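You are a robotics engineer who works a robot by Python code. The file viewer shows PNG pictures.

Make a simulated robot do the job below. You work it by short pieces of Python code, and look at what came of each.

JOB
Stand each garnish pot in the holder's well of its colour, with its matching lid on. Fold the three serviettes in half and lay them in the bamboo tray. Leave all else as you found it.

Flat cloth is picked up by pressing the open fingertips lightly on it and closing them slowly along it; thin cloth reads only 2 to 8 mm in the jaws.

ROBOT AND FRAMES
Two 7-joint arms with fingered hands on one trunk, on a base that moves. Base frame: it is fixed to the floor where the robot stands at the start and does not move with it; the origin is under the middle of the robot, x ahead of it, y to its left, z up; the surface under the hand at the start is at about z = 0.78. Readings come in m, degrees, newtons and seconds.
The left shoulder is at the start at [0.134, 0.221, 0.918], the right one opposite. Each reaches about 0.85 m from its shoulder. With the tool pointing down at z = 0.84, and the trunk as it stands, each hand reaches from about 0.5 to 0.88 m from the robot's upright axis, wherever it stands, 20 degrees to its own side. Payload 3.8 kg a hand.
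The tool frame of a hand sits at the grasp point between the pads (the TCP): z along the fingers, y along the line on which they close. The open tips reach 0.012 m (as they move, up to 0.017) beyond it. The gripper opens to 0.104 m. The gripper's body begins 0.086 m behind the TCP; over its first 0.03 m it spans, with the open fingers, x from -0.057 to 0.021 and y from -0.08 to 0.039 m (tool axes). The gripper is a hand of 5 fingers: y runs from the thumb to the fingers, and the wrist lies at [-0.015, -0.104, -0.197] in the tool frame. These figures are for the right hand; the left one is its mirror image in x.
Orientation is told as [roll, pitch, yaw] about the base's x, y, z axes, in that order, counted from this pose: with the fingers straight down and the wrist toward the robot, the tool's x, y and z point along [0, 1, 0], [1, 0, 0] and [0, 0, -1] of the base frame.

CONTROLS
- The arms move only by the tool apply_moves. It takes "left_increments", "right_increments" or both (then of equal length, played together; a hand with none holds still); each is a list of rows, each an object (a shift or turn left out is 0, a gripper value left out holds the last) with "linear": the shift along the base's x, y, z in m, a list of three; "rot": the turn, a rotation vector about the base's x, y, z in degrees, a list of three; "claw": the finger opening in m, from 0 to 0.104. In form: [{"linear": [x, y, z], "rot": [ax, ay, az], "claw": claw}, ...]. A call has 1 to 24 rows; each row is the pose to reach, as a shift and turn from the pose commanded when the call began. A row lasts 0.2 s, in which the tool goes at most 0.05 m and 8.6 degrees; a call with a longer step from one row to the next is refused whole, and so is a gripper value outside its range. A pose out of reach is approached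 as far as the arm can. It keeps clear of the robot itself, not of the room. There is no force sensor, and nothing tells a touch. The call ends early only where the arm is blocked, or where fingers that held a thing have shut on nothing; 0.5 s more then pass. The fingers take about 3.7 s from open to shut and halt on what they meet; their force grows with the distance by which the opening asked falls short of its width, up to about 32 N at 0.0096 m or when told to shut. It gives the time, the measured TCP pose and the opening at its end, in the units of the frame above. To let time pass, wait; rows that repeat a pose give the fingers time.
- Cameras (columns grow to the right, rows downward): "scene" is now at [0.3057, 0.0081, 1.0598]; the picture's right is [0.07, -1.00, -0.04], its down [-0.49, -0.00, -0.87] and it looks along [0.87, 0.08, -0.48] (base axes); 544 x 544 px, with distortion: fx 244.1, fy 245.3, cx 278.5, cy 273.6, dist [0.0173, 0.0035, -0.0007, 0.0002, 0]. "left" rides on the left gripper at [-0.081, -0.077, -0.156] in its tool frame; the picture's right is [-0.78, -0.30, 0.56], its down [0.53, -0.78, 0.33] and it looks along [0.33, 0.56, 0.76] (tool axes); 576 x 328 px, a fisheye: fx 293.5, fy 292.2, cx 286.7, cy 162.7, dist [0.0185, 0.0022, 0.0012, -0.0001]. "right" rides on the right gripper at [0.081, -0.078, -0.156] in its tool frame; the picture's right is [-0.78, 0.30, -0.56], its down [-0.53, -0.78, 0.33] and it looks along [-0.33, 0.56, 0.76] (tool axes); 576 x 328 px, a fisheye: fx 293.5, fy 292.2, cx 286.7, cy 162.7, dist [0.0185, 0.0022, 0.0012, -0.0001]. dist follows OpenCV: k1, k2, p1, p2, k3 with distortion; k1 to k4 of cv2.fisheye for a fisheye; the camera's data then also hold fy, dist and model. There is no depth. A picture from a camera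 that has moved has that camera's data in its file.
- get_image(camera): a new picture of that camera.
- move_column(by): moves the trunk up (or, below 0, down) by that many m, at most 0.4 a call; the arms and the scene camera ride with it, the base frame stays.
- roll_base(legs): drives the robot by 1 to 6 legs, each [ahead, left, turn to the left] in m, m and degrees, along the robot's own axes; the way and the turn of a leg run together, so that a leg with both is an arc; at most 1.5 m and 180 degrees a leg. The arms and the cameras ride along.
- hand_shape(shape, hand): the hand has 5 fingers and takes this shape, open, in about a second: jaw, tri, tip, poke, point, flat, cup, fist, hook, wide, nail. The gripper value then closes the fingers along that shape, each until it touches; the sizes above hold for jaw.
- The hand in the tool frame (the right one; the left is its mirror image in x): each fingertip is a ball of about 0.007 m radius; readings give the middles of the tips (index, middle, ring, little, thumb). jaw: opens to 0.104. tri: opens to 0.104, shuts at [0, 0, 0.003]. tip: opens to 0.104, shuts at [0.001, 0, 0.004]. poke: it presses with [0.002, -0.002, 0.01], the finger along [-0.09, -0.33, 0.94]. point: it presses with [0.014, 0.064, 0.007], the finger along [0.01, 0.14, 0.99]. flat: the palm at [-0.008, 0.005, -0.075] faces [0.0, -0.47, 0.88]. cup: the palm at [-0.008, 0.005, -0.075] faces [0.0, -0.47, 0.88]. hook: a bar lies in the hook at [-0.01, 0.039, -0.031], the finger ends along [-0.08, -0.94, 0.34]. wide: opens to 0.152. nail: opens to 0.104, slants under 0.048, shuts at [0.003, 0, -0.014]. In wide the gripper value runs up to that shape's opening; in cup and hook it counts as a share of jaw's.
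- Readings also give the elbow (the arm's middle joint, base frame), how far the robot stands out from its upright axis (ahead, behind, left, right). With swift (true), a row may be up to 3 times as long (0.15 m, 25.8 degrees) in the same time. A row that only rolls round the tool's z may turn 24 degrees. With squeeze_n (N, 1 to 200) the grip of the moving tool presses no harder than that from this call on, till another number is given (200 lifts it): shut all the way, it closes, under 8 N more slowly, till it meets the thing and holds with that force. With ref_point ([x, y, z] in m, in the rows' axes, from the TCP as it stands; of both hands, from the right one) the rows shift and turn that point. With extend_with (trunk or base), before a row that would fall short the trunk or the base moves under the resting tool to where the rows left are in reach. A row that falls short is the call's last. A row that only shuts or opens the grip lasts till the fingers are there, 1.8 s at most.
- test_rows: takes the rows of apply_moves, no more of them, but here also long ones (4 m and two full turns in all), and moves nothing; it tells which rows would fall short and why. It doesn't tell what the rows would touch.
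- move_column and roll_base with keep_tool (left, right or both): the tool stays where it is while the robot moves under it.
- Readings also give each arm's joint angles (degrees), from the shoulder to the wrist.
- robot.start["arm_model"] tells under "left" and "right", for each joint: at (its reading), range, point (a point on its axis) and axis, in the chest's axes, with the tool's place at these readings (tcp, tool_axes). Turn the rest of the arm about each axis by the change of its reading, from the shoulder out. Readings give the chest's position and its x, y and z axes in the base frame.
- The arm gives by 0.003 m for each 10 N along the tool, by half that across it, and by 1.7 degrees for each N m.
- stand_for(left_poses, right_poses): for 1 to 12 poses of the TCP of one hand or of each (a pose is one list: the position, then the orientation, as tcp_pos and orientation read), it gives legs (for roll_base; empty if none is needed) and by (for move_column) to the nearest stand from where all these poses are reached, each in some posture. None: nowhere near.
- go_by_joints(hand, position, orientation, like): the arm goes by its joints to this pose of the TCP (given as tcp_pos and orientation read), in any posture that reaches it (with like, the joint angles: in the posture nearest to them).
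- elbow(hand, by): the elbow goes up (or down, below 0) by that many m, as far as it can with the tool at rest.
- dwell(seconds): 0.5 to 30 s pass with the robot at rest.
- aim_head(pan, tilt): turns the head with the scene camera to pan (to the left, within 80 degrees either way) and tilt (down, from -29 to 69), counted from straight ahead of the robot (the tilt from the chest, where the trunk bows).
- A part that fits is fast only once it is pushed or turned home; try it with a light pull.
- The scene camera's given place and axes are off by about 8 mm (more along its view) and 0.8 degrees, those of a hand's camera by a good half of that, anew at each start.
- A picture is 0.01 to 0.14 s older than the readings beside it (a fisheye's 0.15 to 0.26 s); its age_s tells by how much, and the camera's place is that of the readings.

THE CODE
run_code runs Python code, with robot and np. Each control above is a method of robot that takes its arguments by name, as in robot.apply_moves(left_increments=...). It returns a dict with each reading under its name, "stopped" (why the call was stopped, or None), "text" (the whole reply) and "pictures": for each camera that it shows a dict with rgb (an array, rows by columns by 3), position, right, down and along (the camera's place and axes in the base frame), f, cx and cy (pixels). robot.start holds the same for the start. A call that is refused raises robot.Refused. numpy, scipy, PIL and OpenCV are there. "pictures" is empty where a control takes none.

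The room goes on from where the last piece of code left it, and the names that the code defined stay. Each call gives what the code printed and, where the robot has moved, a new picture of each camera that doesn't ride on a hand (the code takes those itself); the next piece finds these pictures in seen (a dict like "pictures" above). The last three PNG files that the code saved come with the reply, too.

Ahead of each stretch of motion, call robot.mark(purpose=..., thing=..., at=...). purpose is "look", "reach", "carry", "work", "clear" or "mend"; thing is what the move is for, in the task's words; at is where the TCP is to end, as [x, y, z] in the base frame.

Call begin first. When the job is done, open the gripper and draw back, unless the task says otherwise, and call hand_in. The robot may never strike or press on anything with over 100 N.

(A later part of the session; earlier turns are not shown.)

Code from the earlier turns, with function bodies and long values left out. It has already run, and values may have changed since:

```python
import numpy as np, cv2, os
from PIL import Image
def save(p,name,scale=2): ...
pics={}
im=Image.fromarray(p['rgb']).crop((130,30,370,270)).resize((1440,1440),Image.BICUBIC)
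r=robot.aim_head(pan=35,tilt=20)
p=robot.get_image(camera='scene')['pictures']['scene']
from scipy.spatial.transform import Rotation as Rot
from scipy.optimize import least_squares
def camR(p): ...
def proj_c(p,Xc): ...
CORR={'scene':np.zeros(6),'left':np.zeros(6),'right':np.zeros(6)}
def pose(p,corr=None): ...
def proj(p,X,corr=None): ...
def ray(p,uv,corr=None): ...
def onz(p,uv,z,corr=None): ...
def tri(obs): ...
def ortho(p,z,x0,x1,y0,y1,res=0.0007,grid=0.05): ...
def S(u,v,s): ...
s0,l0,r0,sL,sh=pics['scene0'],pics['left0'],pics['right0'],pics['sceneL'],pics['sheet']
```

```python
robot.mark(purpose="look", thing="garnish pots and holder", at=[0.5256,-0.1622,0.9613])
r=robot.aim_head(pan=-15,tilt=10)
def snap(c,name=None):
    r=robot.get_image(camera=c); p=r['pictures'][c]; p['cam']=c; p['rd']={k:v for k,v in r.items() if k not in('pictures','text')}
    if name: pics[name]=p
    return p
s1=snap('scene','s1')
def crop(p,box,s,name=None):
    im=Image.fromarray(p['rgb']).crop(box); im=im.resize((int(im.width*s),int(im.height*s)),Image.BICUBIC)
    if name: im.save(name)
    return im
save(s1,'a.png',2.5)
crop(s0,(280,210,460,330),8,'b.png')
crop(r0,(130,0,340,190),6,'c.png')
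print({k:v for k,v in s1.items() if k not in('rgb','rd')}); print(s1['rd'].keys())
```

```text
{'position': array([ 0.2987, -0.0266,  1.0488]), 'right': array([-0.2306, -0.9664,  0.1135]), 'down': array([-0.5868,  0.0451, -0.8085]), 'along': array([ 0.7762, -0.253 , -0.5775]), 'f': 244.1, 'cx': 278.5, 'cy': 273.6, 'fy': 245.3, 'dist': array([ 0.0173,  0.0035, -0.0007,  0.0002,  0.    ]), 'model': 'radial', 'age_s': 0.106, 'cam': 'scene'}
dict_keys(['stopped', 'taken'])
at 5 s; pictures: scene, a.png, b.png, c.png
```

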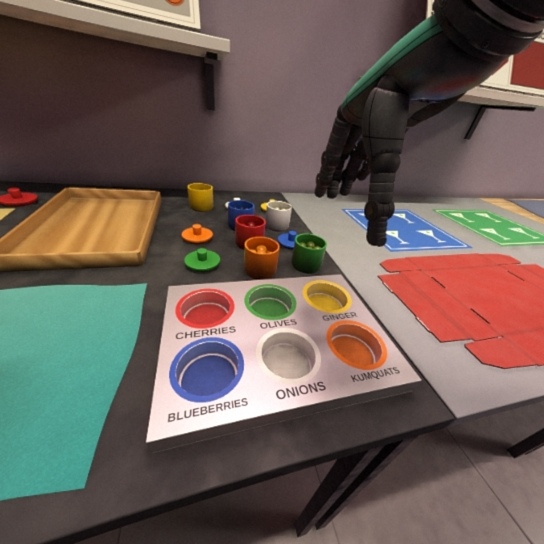

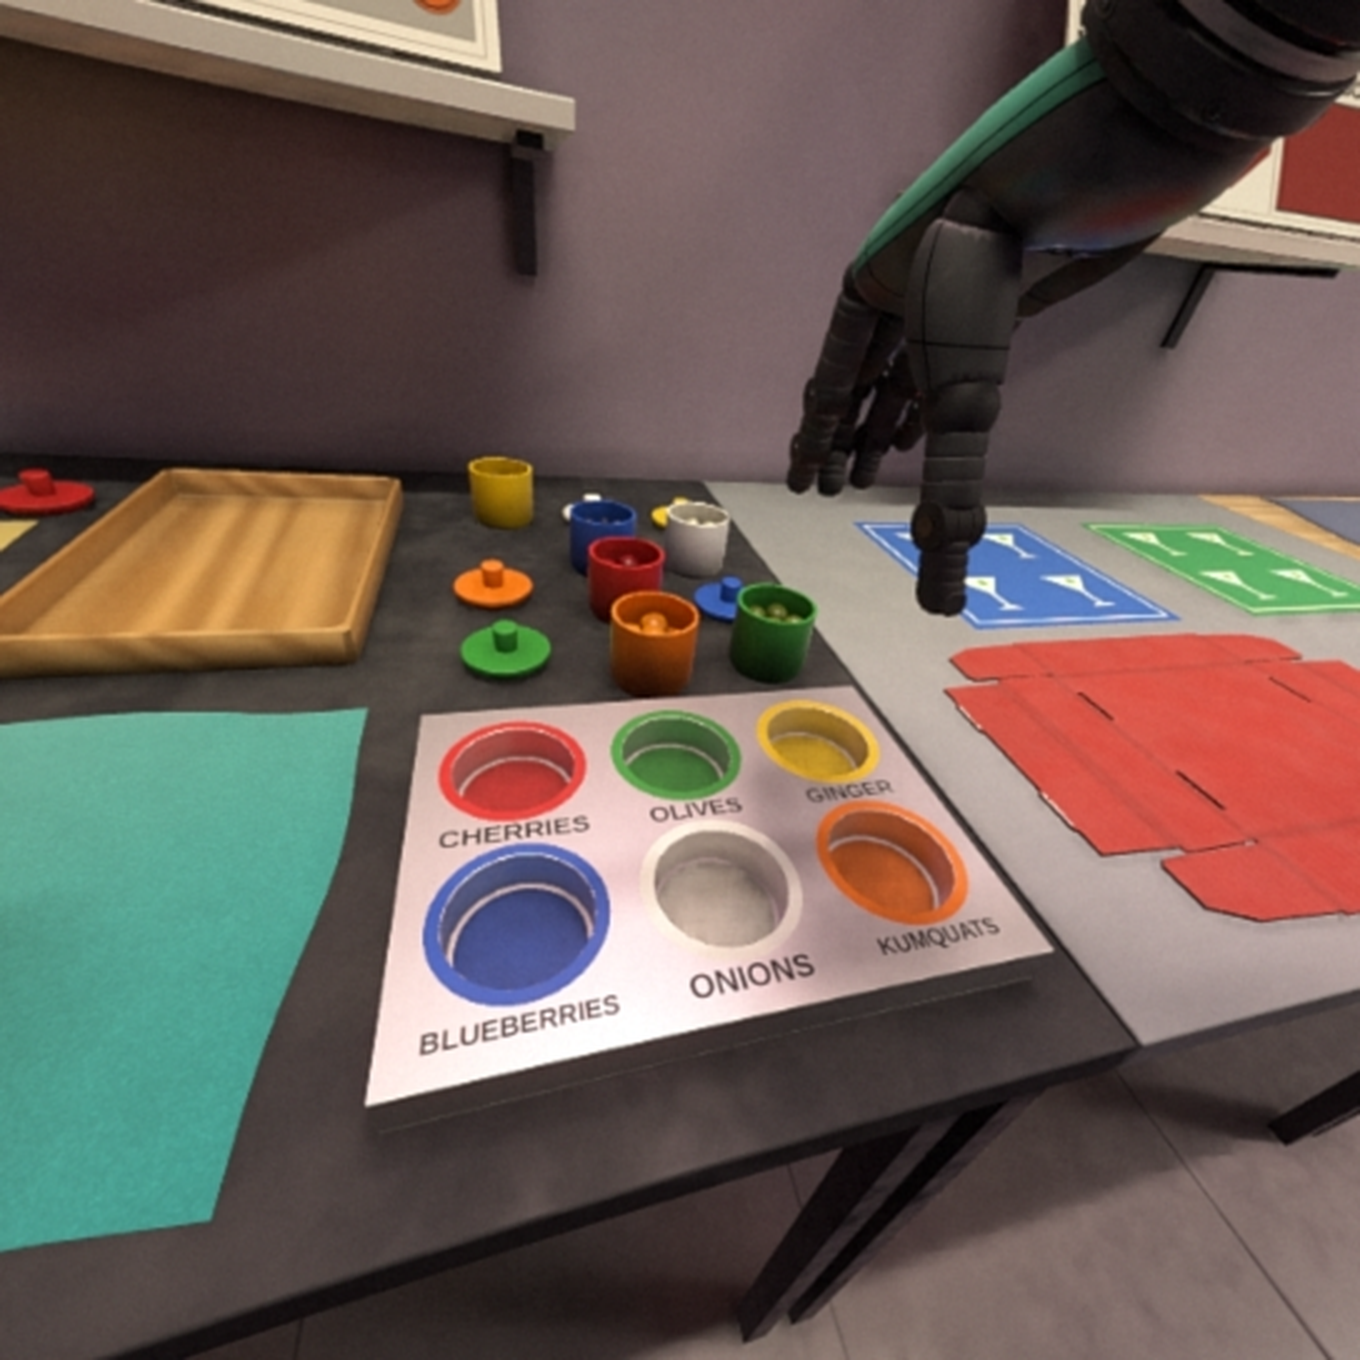

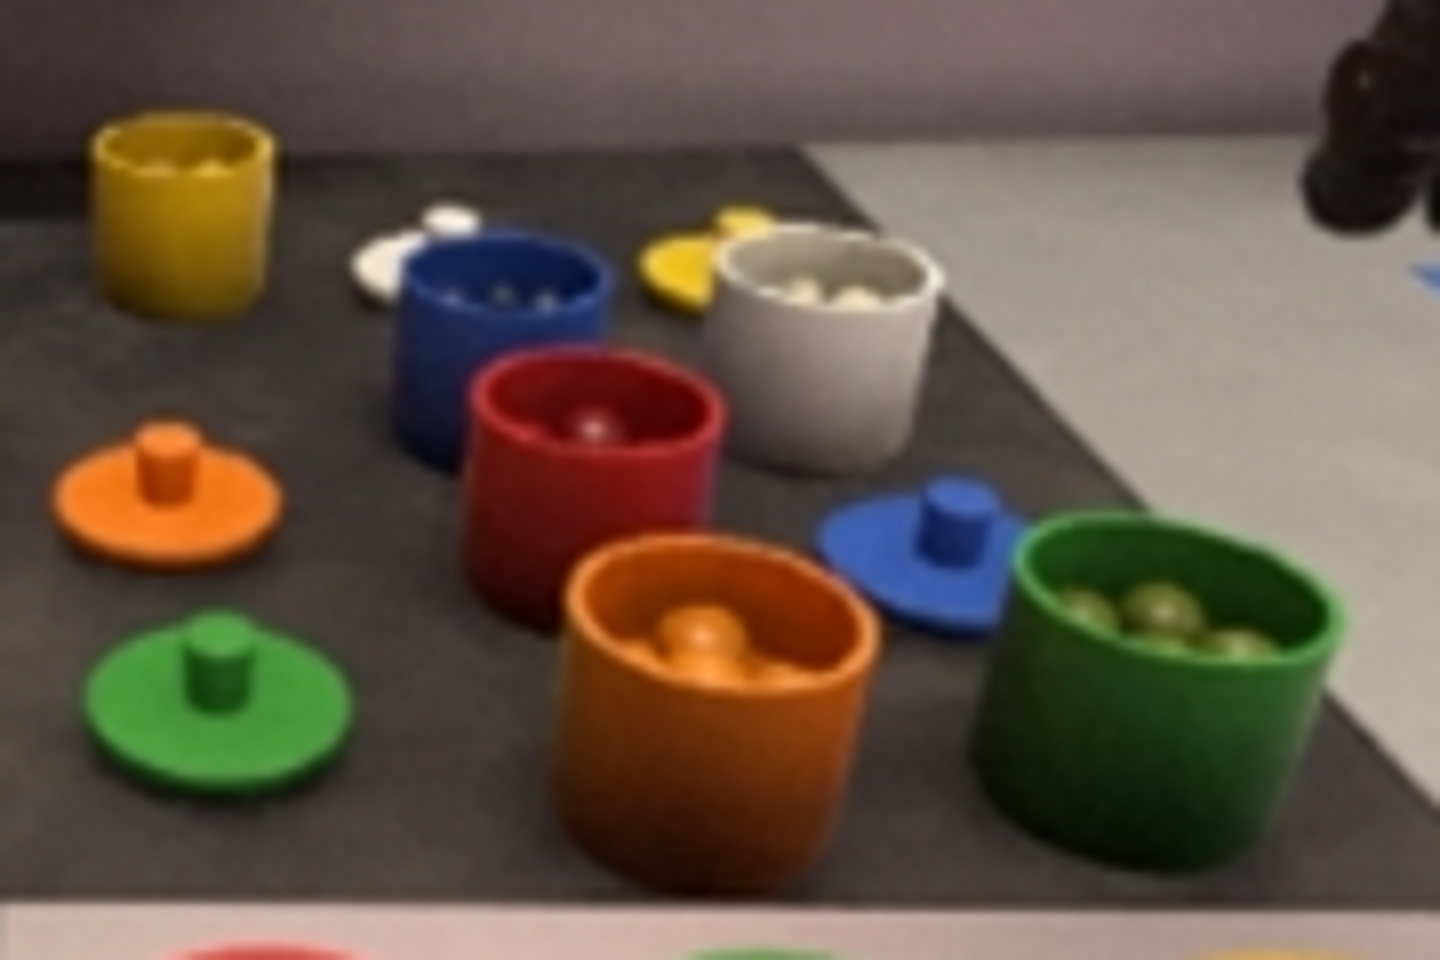

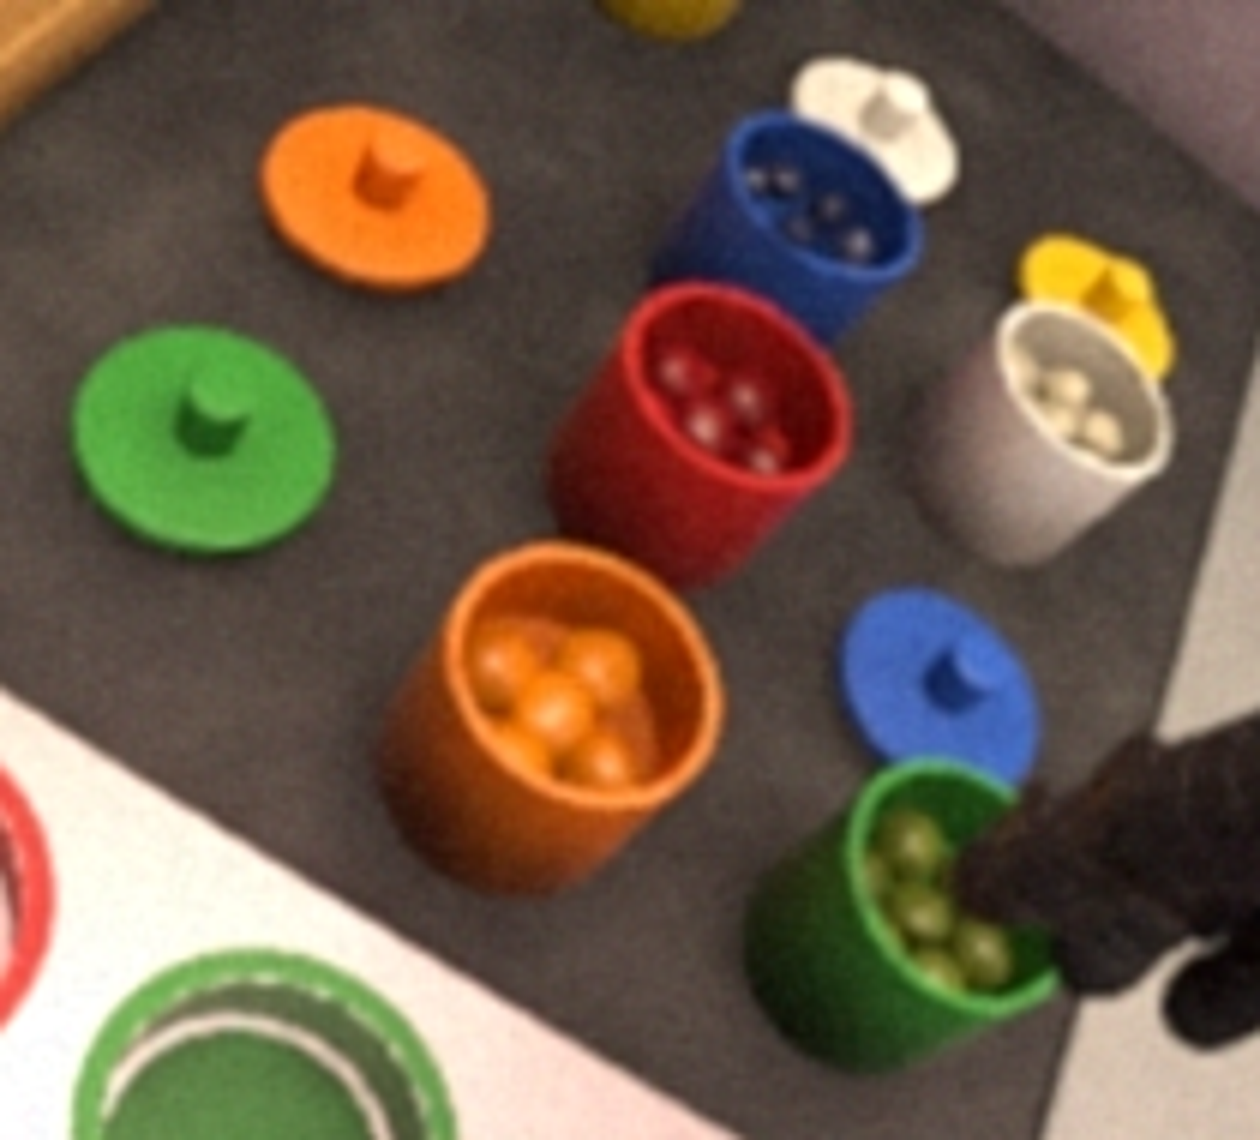

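```python
from scipy.ndimage import map_coordinates, gaussian_filter1d
# point BA first
P={
'teal_fr':[(s0,S(649,794,2.5)),(l0,S(769,168,2)),(r0,S(186,134,2)),(sL,S(1102,578,2.5)),(s1,S(367,708,2.5))],
'teal_nr':[(s0,S(545,1285,2.5)),(l0,S(951,433,2)),(sL,S(997,967,2.5)),(s1,S(212,1219,2.5))],
'teal_fl':[(s0,S(305,790,2.5)),(l0,S(540,332,2)),(sL,S(741,549,2.5))],
'pink_fr':[(s0,S(254,794,2.5)),(l0,S(513,356,2)),(sL,S(702,549,2.5))],
'yel_fr':[(s0,S(427,630,2.5)),(l0,S(455,176,2)),(sL,S(829,405,2.5))],
'h_fl':[(s0,S(700,807,2.5)),(l0,S(828,156,2)),(r0,S(192,186,2)),(sL,S(1193,594,2.5)),(s1,S(421,715,2.5))],
'h_nl':[(s0,S(678,1212,2.5)),(l0,S(1004,368,2)),(sL,S(1164,964,2.5)),(s1,S(365,1106,2.5))],
'h_fr':[(s0,S(1183,811,2.5)),(r0,S(574,416,2)),(s1,S(854,686,2.5))],
'h_nr':[(s1,S(1053,950,2.5))],
}
names=list(P); cams=['scene','left','right']
def res(x):
    C={c:x[6*i:6*i+6] for i,c in enumerate(cams)}; zt,zh=x[18:20]; out=[]
    for i,n in enumerate(names):
        X=np.r_[x[20+2*i:22+2*i], zh if n.startswith('h_') else zt]
        for p,uv in P[n]: out+=list((proj(p,X,C[p['cam']])[0]-uv)/0.5)
    out+=list(C['scene']/np.r_[.005,.005,.008,[np.radians(.5)]*3])
    for c in cams[1:]: out+=list(C[c]/np.r_[.0035,.0035,.0045,[np.radians(.35)]*3])
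    return np.array(out)
x0=np.r_[np.zeros(18),0.78,0.805,np.concatenate([onz(P[n][0][0],P[n][0][1],0.79)[:2] for n in names])]
so=least_squares(res,x0,x_scale=0.001); x=so.x
np.set_printoptions(precision=4,suppress=True,linewidth=170)
for i,c in enumerate(cams): print(c,x[6*i:6*i+3],np.degrees(x[6*i+3:6*i+6])); CORR[c]=x[6*i:6*i+6].copy()
print('z',x[18:20], 'sd',np.sqrt(np.diag(np.linalg.inv(so.jac.T@so.jac)))[18:22])
for i,n in enumerate(names): print(n,x[20+2*i:22+2*i])
print(np.round(so.fun*0.5,1))
def draw(p,circs,box=None,s=4,name=None,pts=None):
    if box is None: box=(0,0,p['rgb'].shape[1],p['rgb'].shape[0])
    im=np.array(crop(p,box,s))
    a=np.linspace(0,2*np.pi,60)
    for c,r in circs:
        uv=proj(p,np.array(c)+r*np.c_[np.cos(a),np.sin(a),0*a])
        q=((uv+0.5-np.array(box[:2]))*s-0.5)
        for u in q: cv2.circle(im,(int(round(u[0])),int(round(u[1]))),1,(0,255,255),-1)
    if pts is not None:
        for u in ((np.array(pts)+0.5-np.array(box[:2]))*s-0.5): cv2.circle(im,(int(round(u[0])),int(round(u[1]))),2,(255,0,255),-1)
    if name: Image.fromarray(im).save(name)
    return im
def SC(u,v,box,s): return np.array([(u+0.5)/s-0.5+box[0],(v+0.5)/s-0.5+box[1]])
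b0=(280,210);b1=(130,0)
for n,a,b in [('pot orange',(720,612),(583,675)),('pot red',(597,400),(738,385)),('pot blue',(506,274),(822,195)),('pot white',(828,271),(1085,388)),('pot green',(1178,590),(965,885)),
   ('lid green',(219,698),(204,435)),('lid orange',(168,495),(375,193)),('knob green',(219,637),(218,393)),('knob orange',(168,439),(396,157)),('knob blue',(961,497),(978,662)),('knob white',(451,217),(903,88)),('knob yellow',(745,220),(1128,275))]:
    print(n,tri([(s0,SC(*a,b0,8)),(r0,SC(*b,b1,6))]))
```

```text
scene [-0.0015  0.002   0.0096] [-0.3164  0.1659 -0.3139]
left [-0.0016 -0.002  -0.001 ] [ 0.0377 -0.2384 -0.3613]
right [ 0.0005  0.0024 -0.0036] [-0.1041 -0.0059 -0.0033]
z [0.7776 0.8036] sd [0.005  0.0046 0.006  0.0022]
teal_fr [0.6459 0.0762]
teal_nr [0.3923 0.0751]
teal_fl [0.6415 0.3255]
pink_fr [0.6364 0.3605]
yel_fr [0.9204 0.3684]
h_fl [0.6033 0.0367]
h_nl [0.4042 0.0306]
h_fr [ 0.6116 -0.2455]
h_nr [ 0.4123 -0.2482]
[-0.   0.  -0.1 -0.   0.  -0.2  0.1  0.3 -0.   0.   0.3 -0.   0.5 -0.4 -0.4  0.1 -0.3 -0.1  0.4  0.2 -0.2  0.4 -0.  -0.1  0.2  0.  -0.1  0.4  0.2 -0.2 -0.4  0.1  0.2
 -0.4 -0.  -0.   0.   0.   0.3 -0.2 -0.1  0.1 -0.1 -0.5 -0.1  0.1 -0.1  0.5 -0.6  0.2  0.2 -0.1  0.1 -0.4 -0.6  0.1  0.1  0.1  0.7  0.   0.   0.  -0.2  0.2  0.6 -0.3
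  0.2 -0.3 -0.2 -0.3 -0.1  0.1 -0.3 -0.5  0.1  0.3 -0.4 -0.1 -0.  -0. ]
pot orange (array([ 0.6666, -0.1102,  0.8317]), [[0.5, 0.2], [-0.3, -0.6]])
pot red (array([ 0.7667, -0.1048,  0.8312]), [[0.4, 0.2], [-0.2, -0.6]])
pot blue (array([ 0.8519, -0.095 ,  0.8302]), [[0.2, 0.1], [-0.1, -0.3]])
pot white (array([ 0.8602, -0.1887,  0.8275]), [[0.3, 0.2], [-0.2, -0.4]])
pot green (array([ 0.6796, -0.2067,  0.8305]), [[0.8, 0.2], [-0.4, -0.8]])
lid green (array([ 0.6964, -0.0086,  0.7875]), [[0.2, 0.1], [-0.1, -0.3]])
lid orange (array([0.7945, 0.0026, 0.7878]), [[0.2, 0.2], [-0.1, -0.3]])
knob green (array([ 0.6948, -0.0082,  0.8055]), [[0.3, 0.2], [-0.2, -0.4]])
knob orange (array([0.7915, 0.0021, 0.8061]), [[0.6, 0.4], [-0.3, -1.0]])
knob blue (array([ 0.7652, -0.1986,  0.805 ]), [[0.8, 0.3], [-0.4, -0.9]])
knob white (array([ 0.968 , -0.0966,  0.8035]), [[0.1, 0.1], [-0.1, -0.2]])
knob yellow (array([ 0.9645, -0.1958,  0.8032]), [[0.3, 0.2], [-0.2, -0.4]])
at 5 s; pictures: none, as the robot has not moved
```

```python
def samp(p,uv):
    if 'f32' not in p: p['f32']=cv2.GaussianBlur(p['rgb'].astype(np.float32),(0,0),0.5)
    return np.stack([map_coordinates(p['f32'][...,k],[uv[:,1],uv[:,0]],order=1,mode='nearest') for k in range(3)],1)
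def edges(p,c,r,w=2.5,angs=None,n=72,thr=10,mode=None):
    # search along the image normal, +-w pixels
    a=np.linspace(0,2*np.pi,n,endpoint=False) if angs is None else np.radians(angs)
    c=np.array(c,float)
    f=lambda a,rr: proj(p,c+rr*np.c_[np.cos(a),np.sin(a),0*a])
    u=f(a,r); t=f(a+0.01,r)-u; t/=np.linalg.norm(t,axis=1)[:,None]; nn=np.c_[t[:,1],-t[:,0]]
    sg=np.sign(((f(a,r*1.02)-u)*nn).sum(1)); nn*=sg[:,None]
    ss=np.arange(-w-1,w+1.01,0.2); out=[]
    H,W=p['rgb'].shape[:2]
    for i in range(len(a)):
        if not(3<u[i,0]<W-4 and 3<u[i,1]<H-4): continue
        pr=np.mean([samp(p,u[i]+ss[:,None]*nn[i]+k*t[i]) for k in(-0.8,0,0.8)],0)
        g=gaussian_filter1d(pr,2.5,axis=0,order=1)/0.2
        m=np.linalg.norm(g,axis=1) if mode is None else g@np.array(mode)
        m2=m[5:-5]; j=np.argmax(m2)
        if j==0 or j==len(m2)-1 or m2[j]<thr: continue
        d=0.5*(m2[j-1]-m2[j+1])/(m2[j-1]-2*m2[j]+m2[j+1])
        out.append(u[i]+(ss[j+5]+0.2*d)*nn[i])
    return np.array(out).reshape(-1,2)
def cres(p,uv,c,r,corr=None):
    if len(uv)==0: return np.zeros(0)
    X=np.atleast_2d(onz(p,uv,c[2],corr)); d=X[:,:2]-np.array(c[:2]); a=np.arctan2(d[:,1],d[:,0])
    f=lambda a: proj(p,np.array(c)+r*np.c_[np.cos(a),np.sin(a),0*a],corr)
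    u=f(a); t=f(a+0.01)-u; t/=np.linalg.norm(t,axis=1)[:,None]
    return (uv[:,0]-u[:,0])*t[:,1]-(uv[:,1]-u[:,1])*t[:,0]
def fitc(ps,c,r,fix_z=True,fix_r=False,ws=(4,2.5,1.5),**k):
    c=np.array(c,float)
    for w in ws:
        E=[edges(p,c,r,w,**k) for p in ps]
        def f(x): 
            return np.concatenate([cres(p,e,[x[0],x[1],c[2] if fix_z else x[2]],r if fix_r else x[3]) for p,e in zip(ps,E)])
        so=least_squares(f,np.r_[c,r],x_scale=0.001,loss='cauchy',f_scale=0.4)
        c=np.array([so.x[0],so.x[1],c[2] if fix_z else so.x[2]]); r=r if fix_r else so.x[3]
    return c,r,E,np.median(np.abs(so.fun))
wells={}
ini={'red':(512,770),'green':(676,754),'yellow':(818,742),'blue':(517,922),'white':(722,888),'orange':(892,861)}
for n,uv in ini.items():
    c=onz(s1,S(*uv,2.5),0.8036)
    if n=='white': wells[n]=c; continue
    c,r,E,m=fitc([s0,s1,r0,l0],c,0.037,fix_z=False)
    print(n,c,round(r,4),[len(e) for e in E],round(m,2)); wells[n]=c
pots={'orange':[0.6666,-0.1102,0.831],'red':[0.7667,-0.1048,0.831],'blue':[0.8519,-0.095,0.831],'white':[0.856,-0.187,0.831],'green':[0.6796,-0.2067,0.831],'yellow':onz(s0,SC(184,143,b0,8),0.831)}
lids={'green':[0.6964,-0.0086,0.788],'orange':[0.7945,0.0026,0.788],'blue':[0.765,-0.1986,0.788],'white':[0.966,-0.0966,0.788],'yellow':[0.963,-0.1958,0.788],'red':onz(s0,S(429,595,2.5),0.805)-[0,0,0.017]}
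cs=[(c,0.037) for c in wells.values()]+[(c,0.031) for c in wells.values()]+[(c,0.030) for c in pots.values()]+[(np.array(c)-[0,0,0.052],0.030) for c in pots.values()]+[(c,0.031) for c in lids.values()]+[(np.array(c)+[0,0,0.017],0.008) for c in lids.values()]
print(pots,lids)
draw(s1,cs,(150,170,430,420),5,'a.png'); draw(r0,cs,(0,0,340,328),4,'b.png');draw(s0,cs,(150,210,460,330),5,'c.png')
```

```text
red [ 0.5548 -0.0146  0.8044] 0.0376 [72, 72, 72, 72] 0.16
green [ 0.5592 -0.1049  0.8028] 0.0378 [72, 72, 42, 72] 0.11
yellow [ 0.5566 -0.1927  0.8038] 0.0342 [56, 61, 56, 67] 0.42
blue [ 0.4639 -0.0171  0.8062] 0.0374 [72, 72, 72, 72] 0.24
orange [ 0.4712 -0.1976  0.8031] 0.0379 [48, 71, 24, 22] 0.12
{'orange': [0.6666, -0.1102, 0.831], 'red': [0.7667, -0.1048, 0.831], 'blue': [0.8519, -0.095, 0.831], 'white': [0.856, -0.187, 0.831], 'green': [0.6796, -0.2067, 0.831], 'yellow': array([ 0.968 , -0.0029,  0.831 ])} {'green': [0.6964, -0.0086, 0.788], 'orange': [0.7945, 0.0026, 0.788], 'blue': [0.765, -0.1986, 0.788], 'white': [0.966, -0.0966, 0.788], 'yellow': [0.963, -0.1958, 0.788], 'red': array([0.958 , 0.3755, 0.788 ])}
at 5 s; pictures: a.png, b.png, c.png
```

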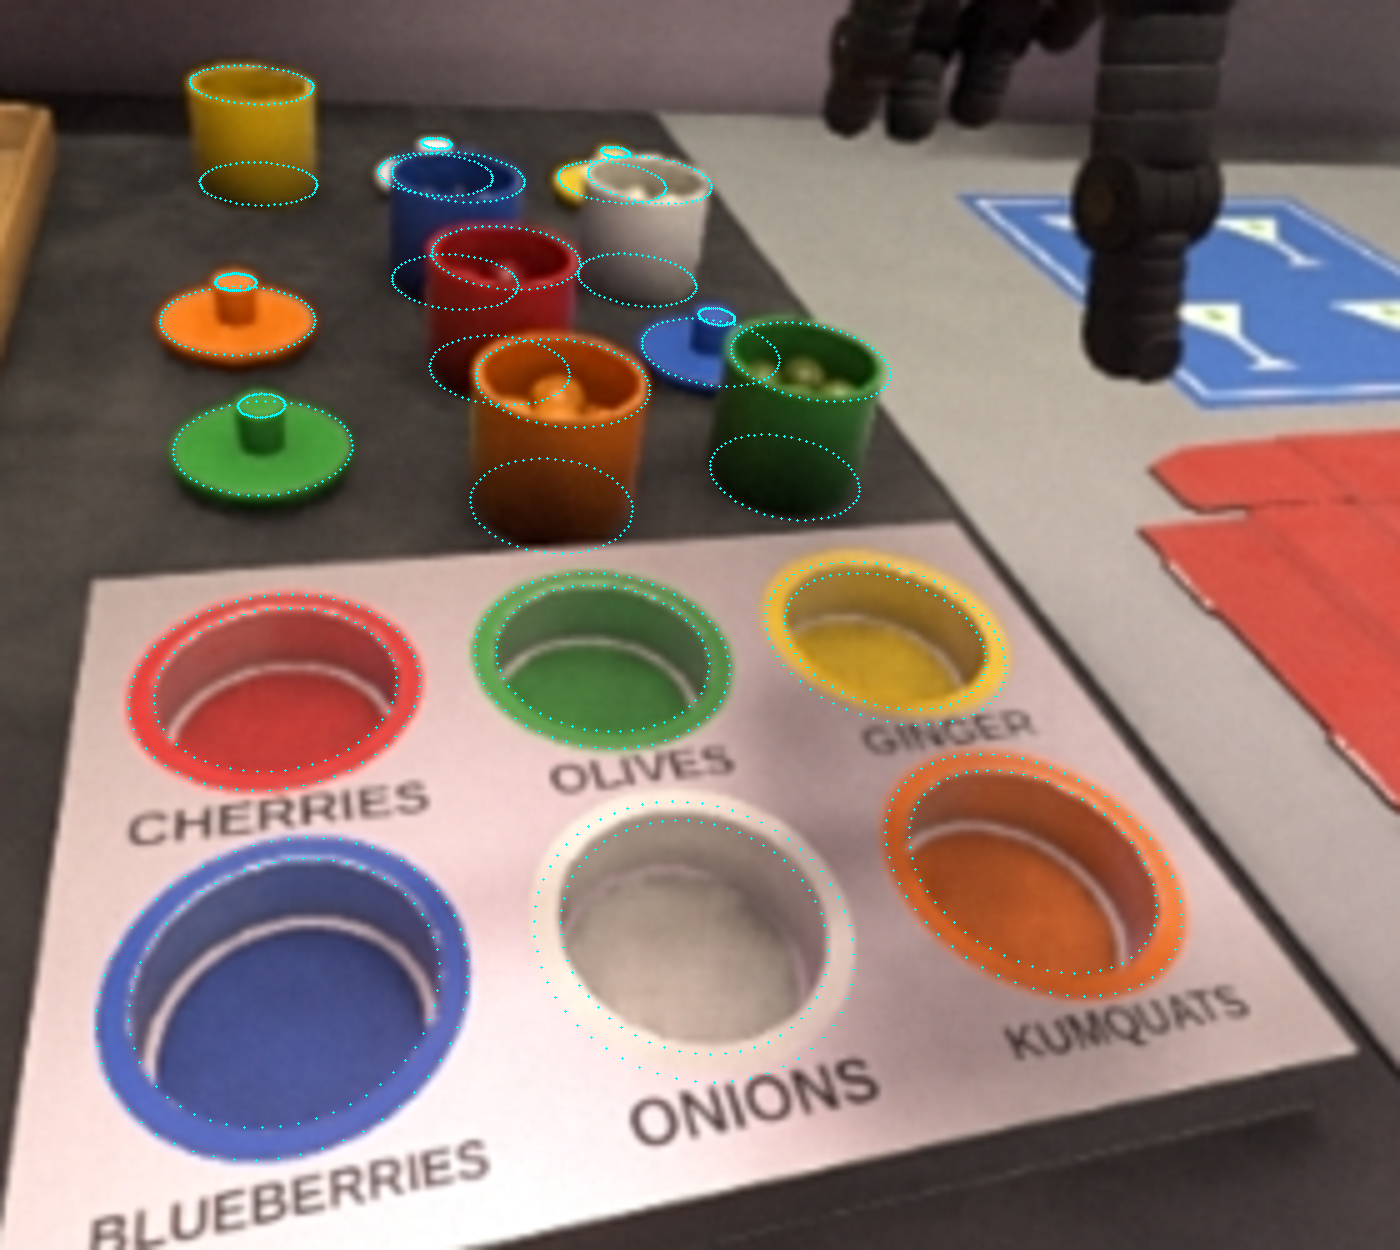

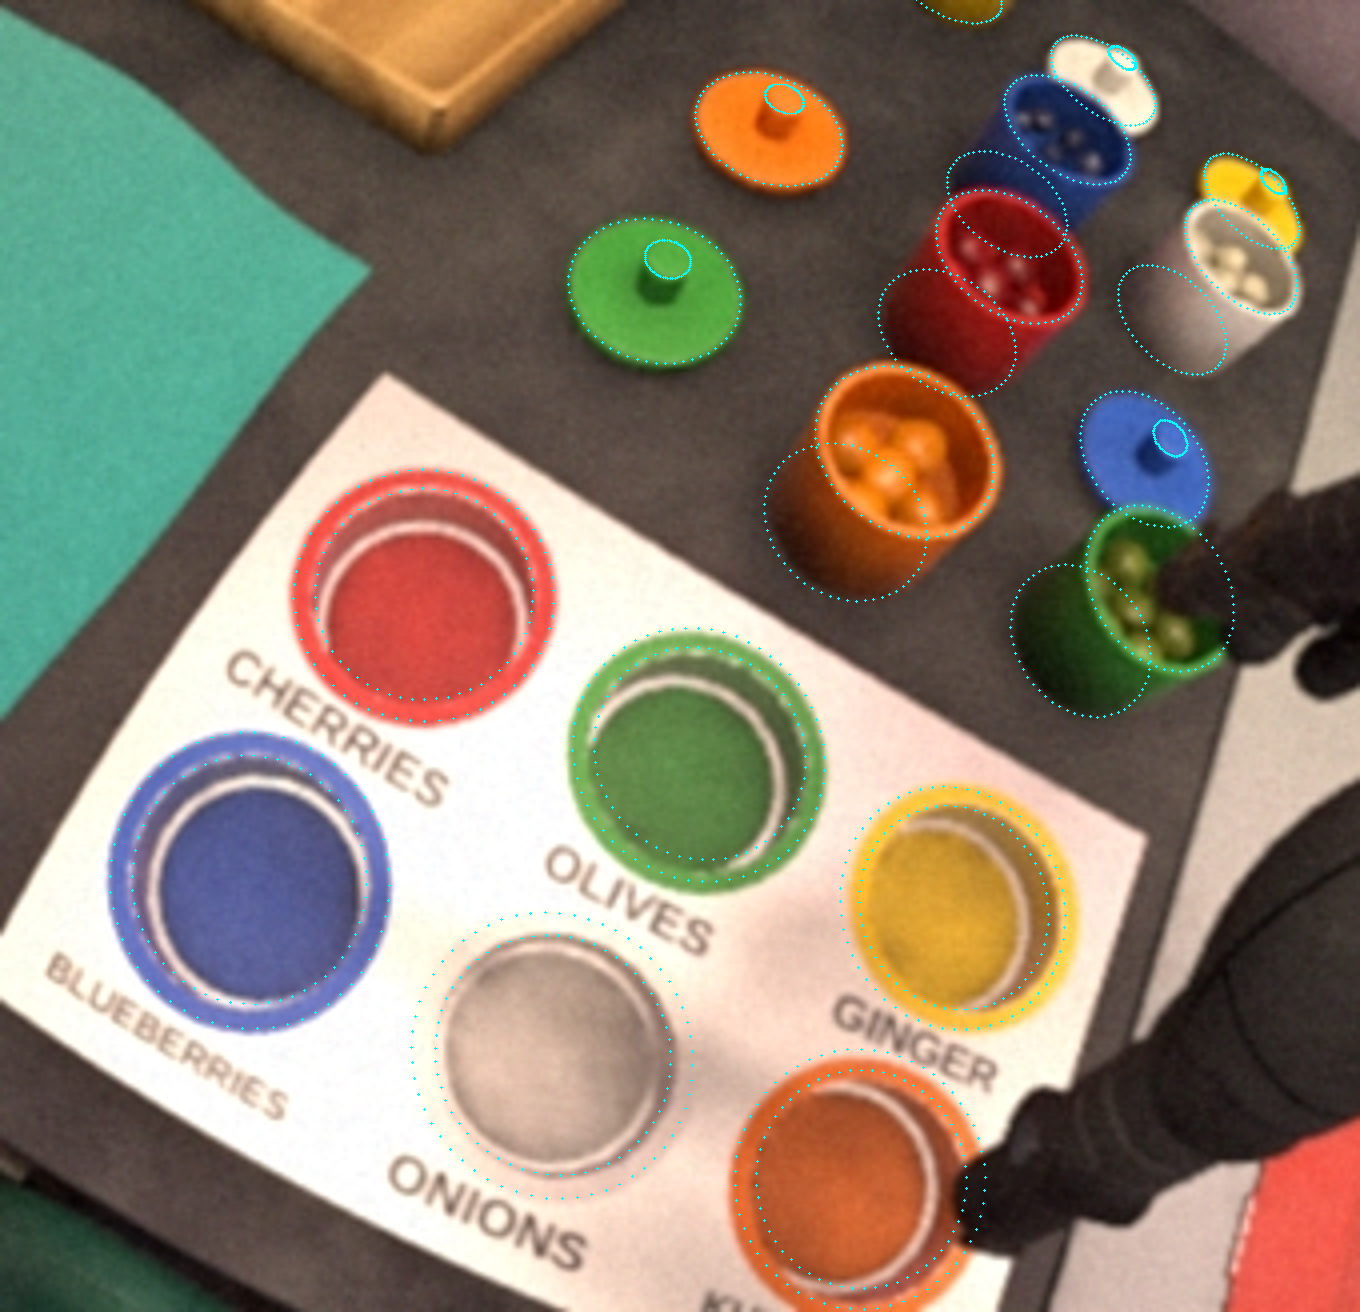

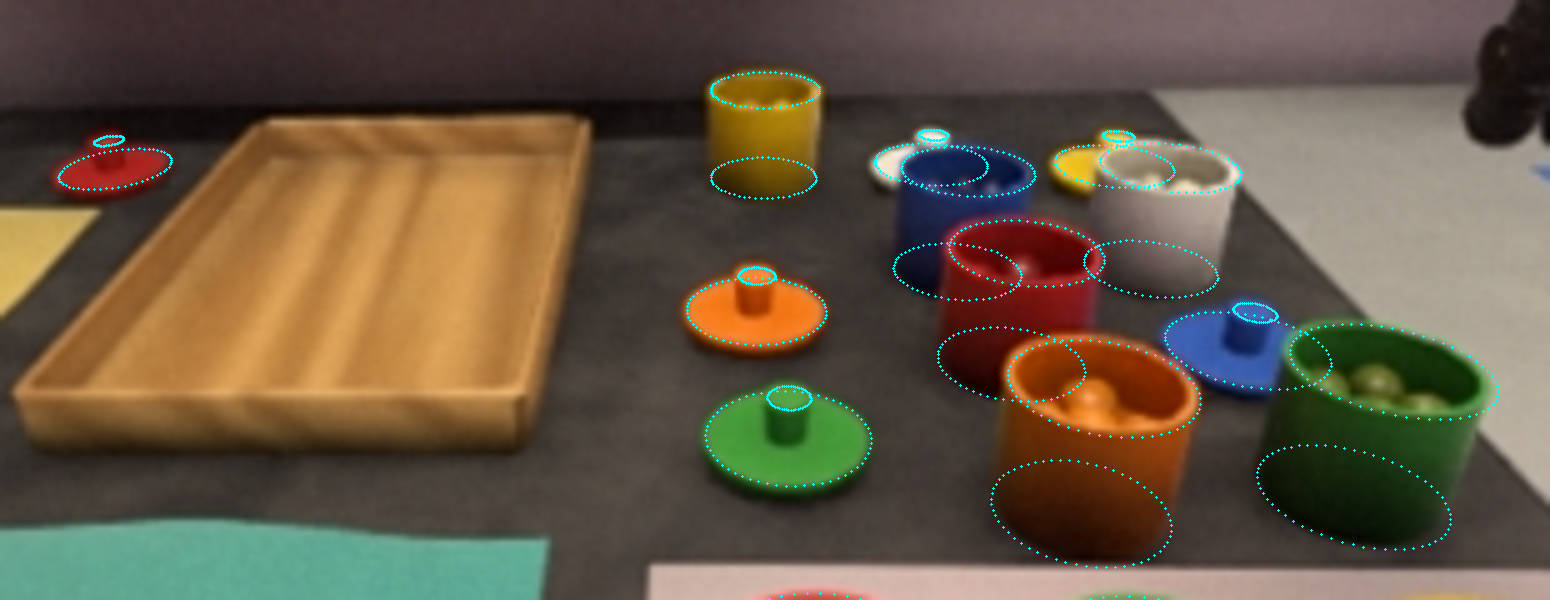

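```python
print('shelf front left top',tri([(s0,S(228,275,2.5)),(l0,S(188,85,2)),(sh,S(283,590,2))]))
print('shelf front right top', tri([(s0,S(853,254,2.5)),(s1,S(574,99,2.5)),(sh,S(691,568,2))]))
print('table corners',onz(sL,S(272,712,2.5),0.778),onz(sL,S(706,365,2.5),0.778),onz(s1,S(1140,1046,2.5),0.778),onz(s1,S(706,483,2.5),0.778))
R0=np.array([[0,1,0],[1,0,0],[0,0,-1.]]).T
def ori2R(o): return Rot.from_euler('xyz',o,degrees=True).as_matrix()@R0
def R2ori(R): return Rot.from_matrix(R@R0.T).as_euler('xyz',degrees=True)
for pos in [[0.968,-0.003,0.82],[0.966,-0.196,0.80],[0.856,-0.187,0.82],[0.464,-0.017,0.825],[0.47,-0.198,0.825]]:
  for o in [[0,0,0],[0,0,45],[0,-20,20]]:
    cur=np.array(robot.start['right_tcp_pos'])
    rv=Rot.from_matrix(ori2R(o)@ori2R(robot.start['right_orientation']).T).as_rotvec(degrees=True)
    r=robot.test_rows(right_increments=[{'linear':list(np.array(pos)-cur),'rot':list(rv)}])
    print(pos,o,r['text'])
print(robot.stand_for(right_poses=[[0.968,-0.003,0.82,0,0,20],[0.966,-0.196,0.80,0,0,20],[0.464,-0.017,0.825,0,0,45],[0.47,-0.198,0.825,0,0,45]])['text'])
print(robot.stand_for(left_poses=[[0.958,0.375,0.80,0,0,0],[0.555,-0.015,0.86,0,0,-45]])['text'])
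```

```text
shelf front left top (array([0.9022, 0.4436, 1.1064]), [[-0.3, -0.1], [-0.1, -0.2], [0.1, 0.2]])
shelf front right top (array([ 0.9129, -0.0729,  1.1065]), [[0.5, -0.2], [-0.1, 0.2], [-0.3, 0.0]])
table corners [0.3558 0.6076 0.778 ] [1.0822 0.6305 0.778 ] [ 0.3778 -0.2795  0.778 ] [ 1.1088 -0.2638  0.778 ]
[0.968, -0.003, 0.82] [0, 0, 0] right hand would fall short: row 1 (row 1: the arm is stretched; short by 0.158 m and 0.0 degrees; no clear posture reaches the last pose from here; it does with the base 0.2 m ahead and 0.0 to the left; with extend_with the robot looks for a place from which the rows are in reach)
right fingertips at the last pose, as now bent (base frame): [[1.026, 0.003, 0.817], [1.027, -0.014, 0.816], [1.027, -0.031, 0.82], [1.025, -0.046, 0.839], [0.909, -0.003, 0.818]]
[0.968, -0.003, 0.82] [0, 0, 45] right hand would fall short: row 1 (row 1: joint 7 at its end (1 is at the shoulder); short by 0.206 m and 19.0 degrees; no clear posture reaches the last pose from here; it does with the base 0.3 m ahead and 0.0 to the left; with extend_with the robot looks for a place from which the rows are in reach)
right fingertips at the last pose, as now bent (base frame): [[1.004, 0.042, 0.817], [1.017, 0.031, 0.816], [1.029, 0.019, 0.82], [1.038, 0.007, 0.839], [0.926, -0.045, 0.818]]
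[0.968, -0.003, 0.82] [0, -20, 20] right hand would fall short: row 1 (row 1: joint 7 at its end (1 is at the shoulder); short by 0.097 m and 6.0 degrees; no clear posture reaches the last pose from here; it does with the base 0.2 m ahead and 0.0 to the left; with extend_with the robot looks for a place from which the rows are in reach)
right fingertips at the last pose, as now bent (base frame): [[1.018, 0.022, 0.837], [1.025, 0.006, 0.837], [1.029, -0.01, 0.841], [1.026, -0.027, 0.858], [0.916, -0.022, 0.798]]
[0.966, -0.196, 0.8] [0, 0, 0] right hand would fall short: row 1 (row 1: joint 7 at its end (1 is at the shoulder); short by 0.124 m and 0.0 degrees; no clear posture reaches the last pose from here; it does with the base 0.2 m ahead and 0.0 to the left; with extend_with the robot looks for a place from which the rows are in reach)
right fingertips at the last pose, as now bent (base frame): [[1.024, -0.19, 0.797], [1.025, -0.207, 0.796], [1.025, -0.224, 0.8], [1.023, -0.239, 0.819], [0.907, -0.196, 0.798]]
[0.966, -0.196, 0.8] [0, 0, 45] right hand would fall short: row 1 (row 1: joint 7 at its end (1 is at the shoulder); short by 0.223 m and 22.0 degrees; no clear posture reaches the last pose from here; it does with the base 0.2 m ahead and 0.0 to the left; with extend_with the robot looks for a place from which the rows are in reach)
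right fingertips at the last pose, as now bent (base frame): [[1.002, -0.151, 0.797], [1.015, -0.162, 0.796], [1.027, -0.174, 0.8], [1.036, -0.186, 0.819], [0.924, -0.238, 0.798]]
[0.966, -0.196, 0.8] [0, -20, 20] right hand would fall short: row 1 (row 1: joint 7 at its end (1 is at the shoulder); short by 0.11 m and 7.0 degrees; no clear posture reaches the last pose from here; it does with the base 0.2 m ahead and 0.0 to the left; with extend_with the robot looks for a place from which the rows are in reach)
right fingertips at the last pose, as now bent (base frame): [[1.016, -0.171, 0.817], [1.023, -0.187, 0.817], [1.027, -0.203, 0.821], [1.024, -0.22, 0.838], [0.914, -0.215, 0.778]]
[0.856, -0.187, 0.82] [0, 0, 0] every row is in reach
right fingertips at the last pose, as now bent (base frame): [[0.914, -0.181, 0.817], [0.915, -0.198, 0.816], [0.915, -0.215, 0.82], [0.913, -0.23, 0.839], [0.797, -0.187, 0.818]]
[0.856, -0.187, 0.82] [0, 0, 45] right hand would fall short: row 1 (row 1: joint 7 at its end (1 is at the shoulder); short by 0.141 m and 18.0 degrees; no clear posture reaches the last pose from here; it does with the base 0.1 m ahead and 0.0 to the left; it does with the tool turned by [0.0, -30.0, 0.0] degrees about the base axes; with extend_with the robot looks for a place from which the rows are in reach)
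right fingertips at the last pose, as now bent (base frame): [[0.892, -0.142, 0.817], [0.905, -0.153, 0.816], [0.917, -0.165, 0.82], [0.926, -0.177, 0.839], [0.814, -0.229, 0.818]]
[0.856, -0.187, 0.82] [0, -20, 20] every row is in reach
right fingertips at the last pose, as now bent (base frame): [[0.906, -0.162, 0.837], [0.913, -0.178, 0.837], [0.917, -0.194, 0.841], [0.914, -0.211, 0.858], [0.804, -0.206, 0.798]]
[0.464, -0.017, 0.825] [0, 0, 0] every row is in reach
right fingertips at the last pose, as now bent (base frame): [[0.522, -0.011, 0.822], [0.523, -0.028, 0.821], [0.523, -0.045, 0.825], [0.521, -0.06, 0.844], [0.405, -0.017, 0.823]]
[0.464, -0.017, 0.825] [0, 0, 45] every row is in reach
right fingertips at the last pose, as now bent (base frame): [[0.5, 0.028, 0.822], [0.513, 0.017, 0.821], [0.525, 0.005, 0.825], [0.534, -0.007, 0.844], [0.422, -0.059, 0.823]]
[0.464, -0.017, 0.825] [0, -20, 20] right hand would fall short: row 1 (row 1: joint 4 at its end (1 is at the shoulder); short by 0.042 m and 6.0 degrees; the last pose is in reach with the trunk moved by 0.1 m; with extend_with the robot looks for a place from which the rows are in reach)
right fingertips at the last pose, as now bent (base frame): [[0.514, 0.008, 0.842], [0.521, -0.008, 0.842], [0.525, -0.024, 0.846], [0.522, -0.041, 0.863], [0.412, -0.036, 0.803]]
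[0.47, -0.198, 0.825] [0, 0, 0] every row is in reach
right fingertips at the last pose, as now bent (base frame): [[0.528, -0.192, 0.822], [0.529, -0.209, 0.821], [0.529, -0.226, 0.825], [0.527, -0.241, 0.844], [0.411, -0.198, 0.823]]
[0.47, -0.198, 0.825] [0, 0, 45] every row is in reach
right fingertips at the last pose, as now bent (base frame): [[0.506, -0.153, 0.822], [0.519, -0.164, 0.821], [0.531, -0.176, 0.825], [0.54, -0.188, 0.844], [0.428, -0.24, 0.823]]
[0.47, -0.198, 0.825] [0, -20, 20] right hand would fall short: row 1 (row 1: joint 4 at its end (1 is at the shoulder); short by 0.054 m and 10.0 degrees; the last pose is in reach with the trunk moved by 0.15 m; with extend_with the robot looks for a place from which the rows are in reach)
right fingertips at the last pose, as now bent (base frame): [[0.52, -0.173, 0.842], [0.527, -0.189, 0.842], [0.531, -0.205, 0.846], [0.528, -0.222, 0.863], [0.418, -0.217, 0.803]]
legs: None
by: None
legs: [[0.225, 0.15, 0.0], [0.0, 0.0, -15.0]]
by: 0.1
at 5 s; pictures: scene
```

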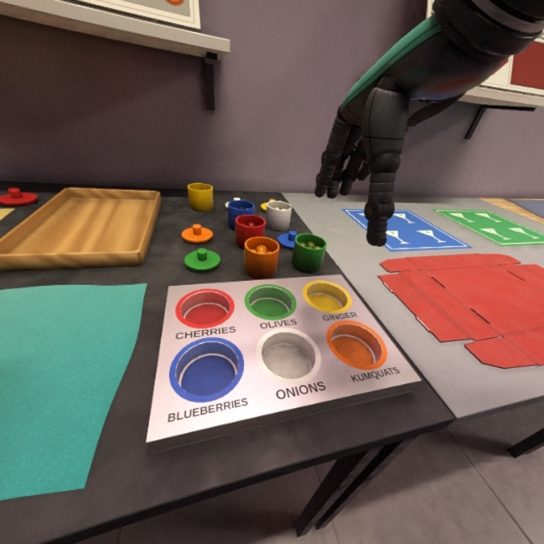

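```python
AM=robot.start['arm_model']
def fk(h,q,chest=None):
    m=AM[h]; R=np.eye(3); t=np.zeros(3); pts=[]
    for i in range(7):
        a=np.array(m['axis'][i]); a=a/np.linalg.norm(a); p=np.array(m['point'][i])
        pts.append(R@p+t)
        Ri=Rot.from_rotvec(a*np.radians(q[i]-m['at'][i])).as_matrix()
        t=R@(p-Ri@p)+t; R=R@Ri
    T=R@np.array(m['tcp'])+t; A=R@np.array(m['tool_axes']).T
    cp,cR=chest
    return cR@T+cp,cR@A,np.array(pts)@cR.T+cp
def chest_of(r): return np.array(r['chest position']),np.array(r['chest axes']).T
ch0=chest_of(robot.start)
for h in['left','right']:
    T,A,pts=fk(h,robot.start[h+'_joint angles'],ch0); print(T,R2ori(A)); print(pts)
def ik(h,pos,o,chest,q0,wq=0.00002):
    Rt=ori2R(o); rg=np.array(AM[h]['range']); lo=rg[:,0]+3; hi=rg[:,1]-3
    q0=np.clip(q0,lo+0.1,hi-0.1)
    def f(q):
        T,A,_=fk(h,q,chest); return np.r_[T-pos,0.2*Rot.from_matrix(A@Rt.T).as_rotvec(),wq*(q-q0)]
    s=least_squares(f,q0,bounds=(lo,hi),max_nfev=60)
    return s.x,np.linalg.norm(s.fun[:6])
import time
t0=time.time()
def sf(h,L):
    r=robot.stand_for(**{h+'_poses':L}); return r['legs'],r['by']
far=[[0.968,-0.003,0.82,0,0,0],[0.966,-0.196,0.80,0,0,0]]
for yaw in [0,30,45,60,90]:
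    print(yaw,'back',sf('right',far+[[0.555,-0.015,0.83,0,0,yaw],[0.56,-0.195,0.83,0,0,yaw]]))
    print(yaw,'all',sf('right',far+[[0.464,-0.017,0.825,0,0,yaw],[0.47,-0.198,0.825,0,0,yaw]]))
print(sf('right',far))
print(time.time()-t0)
```

```text
[0.415  0.1976 1.0139] [ 0.3206  0.4344 -0.1074]
[[0.1336 0.1523 0.9182]
 [0.1336 0.2213 0.9182]
 [0.16   0.3007 0.9442]
 [0.2345 0.4739 1.0285]
 [0.2693 0.4004 1.1012]
 [0.3121 0.2116 1.212 ]
 [0.3449 0.2118 1.1678]]
[ 0.5248 -0.1616  0.9609] [ 0.04   -0.02   -0.4387]
[[ 0.1336 -0.1519  0.9182]
 [ 0.1336 -0.2209  0.9182]
 [ 0.1779 -0.293   0.941 ]
 [ 0.2992 -0.4447  1.0113]
 [ 0.3524 -0.3685  1.0682]
 [ 0.4202 -0.1759  1.1581]
 [ 0.4533 -0.1762  1.1143]]
0 back (None, None)
0 all (None, None)
30 back (None, None)
30 all (None, None)
45 back (None, None)
45 all (None, None)
60 back ([[0.15, 0.15, 0.0], [0.0, 0.0, 60.0]], 0.1)
60 all (None, None)
90 back ([[0.15, 0.075, 0.0], [0.0, 0.0, 15.0]], 0.0)
90 all ([[0.15, 0.15, 0.0], [0.0, 0.0, 60.0]], 0.1)
([[0.225, 0.075, 0.0], [0.0, 0.0, 30.0]], 0.1)
5.765743970870972
at 5 s; pictures: scene
```

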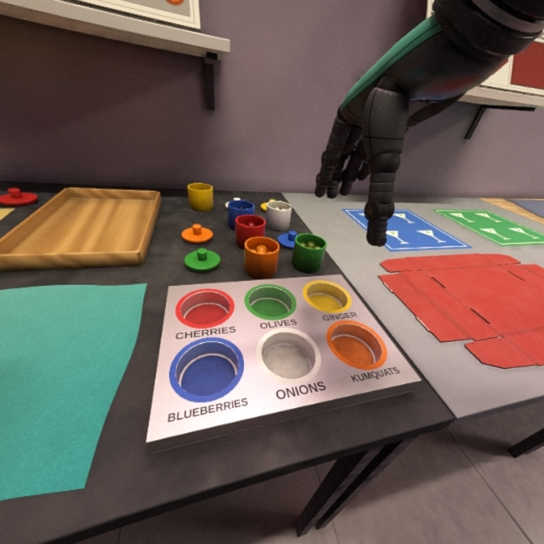

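```python
qR=np.array(robot.start['right_joint angles']); qL=np.array(robot.start['left_joint angles'])
def fkf(h):
    m=AM[h]; ax=np.array(m['axis']); ax/=np.linalg.norm(ax,axis=1)[:,None]; P_=np.array(m['point']); at=np.array(m['at']); tcp=np.array(m['tcp']); TA=np.array(m['tool_axes']).T
    U,_,Vt=np.linalg.svd(TA); TA=U@Vt
    Ks=[np.array([[0,-a[2],a[1]],[a[2],0,-a[0]],[-a[1],a[0],0]]) for a in ax]; K2=[K@K for K in Ks]
    def f(q,chest):
        cp,cR=chest; R=cR.copy(); t=cp.copy(); pts=np.zeros((7,3)); axs=np.zeros((7,3))
        for i in range(7):
            pts[i]=R@P_[i]+t; axs[i]=R@ax[i]; th=np.radians(q[i]-at[i])
            Ri=np.eye(3)+np.sin(th)*Ks[i]+(1-np.cos(th))*K2[i]
            t=R@(P_[i]-Ri@P_[i])+t; R=R@Ri
        return R@tcp+t,R@TA,pts,axs
    return f
FK={h:fkf(h) for h in['left','right']}
def ik(h,pos,o,chest,q0,it=80,mg=3):
    Rt=ori2R(o); rg=np.array(AM[h]['range']); lo=rg[:,0]+mg; hi=rg[:,1]-mg; q=np.clip(np.array(q0,float),lo,hi)
    for k in range(it):
        T,A,pts,axs=FK[h](q,chest); e=np.r_[pos-T,0.2*cv2.Rodrigues(Rt@A.T)[0].ravel()]
        if np.linalg.norm(e)<2e-4: break
        J=np.r_[np.cross(axs,T-pts).T,0.2*axs.T]; fr=np.ones(7,bool)
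        for _ in range(3):
            Jf=J*fr; dq=np.degrees(Jf.T@np.linalg.solve(Jf@Jf.T+4e-4*np.eye(6),e))
            bad=((q<=lo+1e-6)&(dq<0))|((q>=hi-1e-6)&(dq>0))
            if not bad.any(): break
            fr&=~bad
        dq*=min(1,12/max(np.abs(dq).max(),1e-9)); q=np.clip(q+dq,lo,hi)
    return q,np.linalg.norm(e),pts
def chs(dx,dy=0,dz=0,yaw=0,base=ch0):
    Rz=Rot.from_euler('z',yaw,degrees=True).as_matrix(); return Rz@base[0]+[dx,dy,dz],Rz@base[1]
T_={'ypot':[0.968,-0.003,0.82],'ylid':[0.963,-0.196,0.80],'wlid':[0.966,-0.097,0.80],'wpot':[0.856,-0.187,0.82],'bpot':[0.852,-0.095,0.82],'glid':[0.696,-0.009,0.80],'Wr':[0.555,-0.015,0.83],'Wy':[0.56,-0.195,0.83],'Wb':[0.464,-0.017,0.83],'Ww':[0.467,-0.107,0.83],'Wo':[0.47,-0.198,0.83]}
for dx,dy,dz in [(0,0,0),(0.1,0.05,0),(0.15,0.05,0),(0.15,0.05,0.1),(0.2,0.05,0.0)]:
    print('stand',dx,dy,dz)
    for n,pos in T_.items():
        ok=[]
        for yaw in [-45,-30,-15,0,15,30,45,60,75,90]:
            q,e,pts=ik('right',np.array(pos),[0,0,yaw],chs(dx,dy,dz),qR)
            if e<0.001: ok.append(yaw)
        print('  ',n,ok)
```

```text
stand 0 0 0
   ypot []
   ylid []
   wlid []
   wpot []
   bpot []
   glid [-45, -30, -15, 0, 15, 30]
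   Wr [-45, -30, -15, 0, 15, 30, 45]
   Wy [-45, -30, -15, 0, 15, 30]
   Wb [-45, -30, -15, 0, 15, 30, 45, 60]
   Ww [-45, -30, -15, 0, 15, 30, 45]
   Wo [-45, -30, 15, 30]
stand 0.1 0.05 0
   ypot []
   ylid []
   wlid []
   wpot [-45, -30, -15, 0, 15]
   bpot [-45, -30, -15, 0, 15]
   glid [-45, -30, -15, 0, 15, 30, 45]
   Wr [-45, -30, -15, 0, 15, 30, 45, 60]
   Wy [-45, 30]
   Wb [-45]
   Ww []
   Wo []
stand 0.15 0.05 0
   ypot [-15, 0, 15]
   ylid [-45, -30, -15, 0]
   wlid [-45, -30, -15, 0, 15]
   wpot [-45, -30, -15, 0, 15]
   bpot [-45, -30, -15, 0, 15, 30]
   glid [-45, -30, -15, 0, 15, 30, 45]
   Wr [-45, -30]
   Wy []
   Wb []
   Ww []
   Wo []
stand 0.15 0.05 0.1
   ypot [-30, -15, 0, 15]
   ylid [-45, -30, -15, 0]
   wlid [-45, -30, -15, 0, 15]
   wpot [-45, -30, -15, 0, 15]
   bpot [-45, -30, -15, 0, 15, 30]
   glid [-45, -30, -15, 0, 15, 30, 45]
   Wr [-45]
   Wy []
   Wb []
   Ww []
   Wo []
stand 0.2 0.05 0.0
   ypot [-45, -30, -15, 0, 15]
   ylid [-45, -30, -15, 0, 15]
   wlid [-45, -30, -15, 0, 15]
   wpot [-45, -30, -15, 0, 15]
   bpot [-45, -30, -15, 0, 15, 30]
   glid [-45, -30, -15, 0, 15, 30, 45, 60]
   Wr [-45]
   Wy []
   Wb []
   Ww []
   Wo []
at 5 s; pictures: none, as the robot has not moved
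```

```python
print('legs',onz(s1,[S(742,1335,2.5),S(757,1342,2.5),S(792,1318,2.5),S(803,1324,2.5),S(1283,1143,2.5)],0.0), onz(sL,S(631,1036,2.5),0))
print('wall foot',onz(sL,[S(670,915,2.5),S(440,1320,2.5)],0))
robot.mark(purpose="look", thing="room for the base under the table", at=[0.5256,-0.1622,0.9613])
r=robot.aim_head(pan=0,tilt=55)
sD=snap('scene','sD')
save(sD,'a.png',2)
Image.fromarray(ortho(sD,0.0,-0.3,1.0,-0.7,0.8,0.0013,0.1)).save('b.png')
```

```text
legs [[ 0.4091 -0.2361  0.    ]
 [ 0.4001 -0.2521  0.    ]
 [ 0.4093 -0.3003  0.    ]
 [ 0.4019 -0.3118  0.    ]
 [ 0.4319 -1.1391  0.    ]] [0.3832 0.5722 0.    ]
wall foot [[ 0.5821  0.6274  0.    ]
 [-0.0018  0.6048  0.    ]]
at 6 s; pictures: scene, a.png, b.png
```

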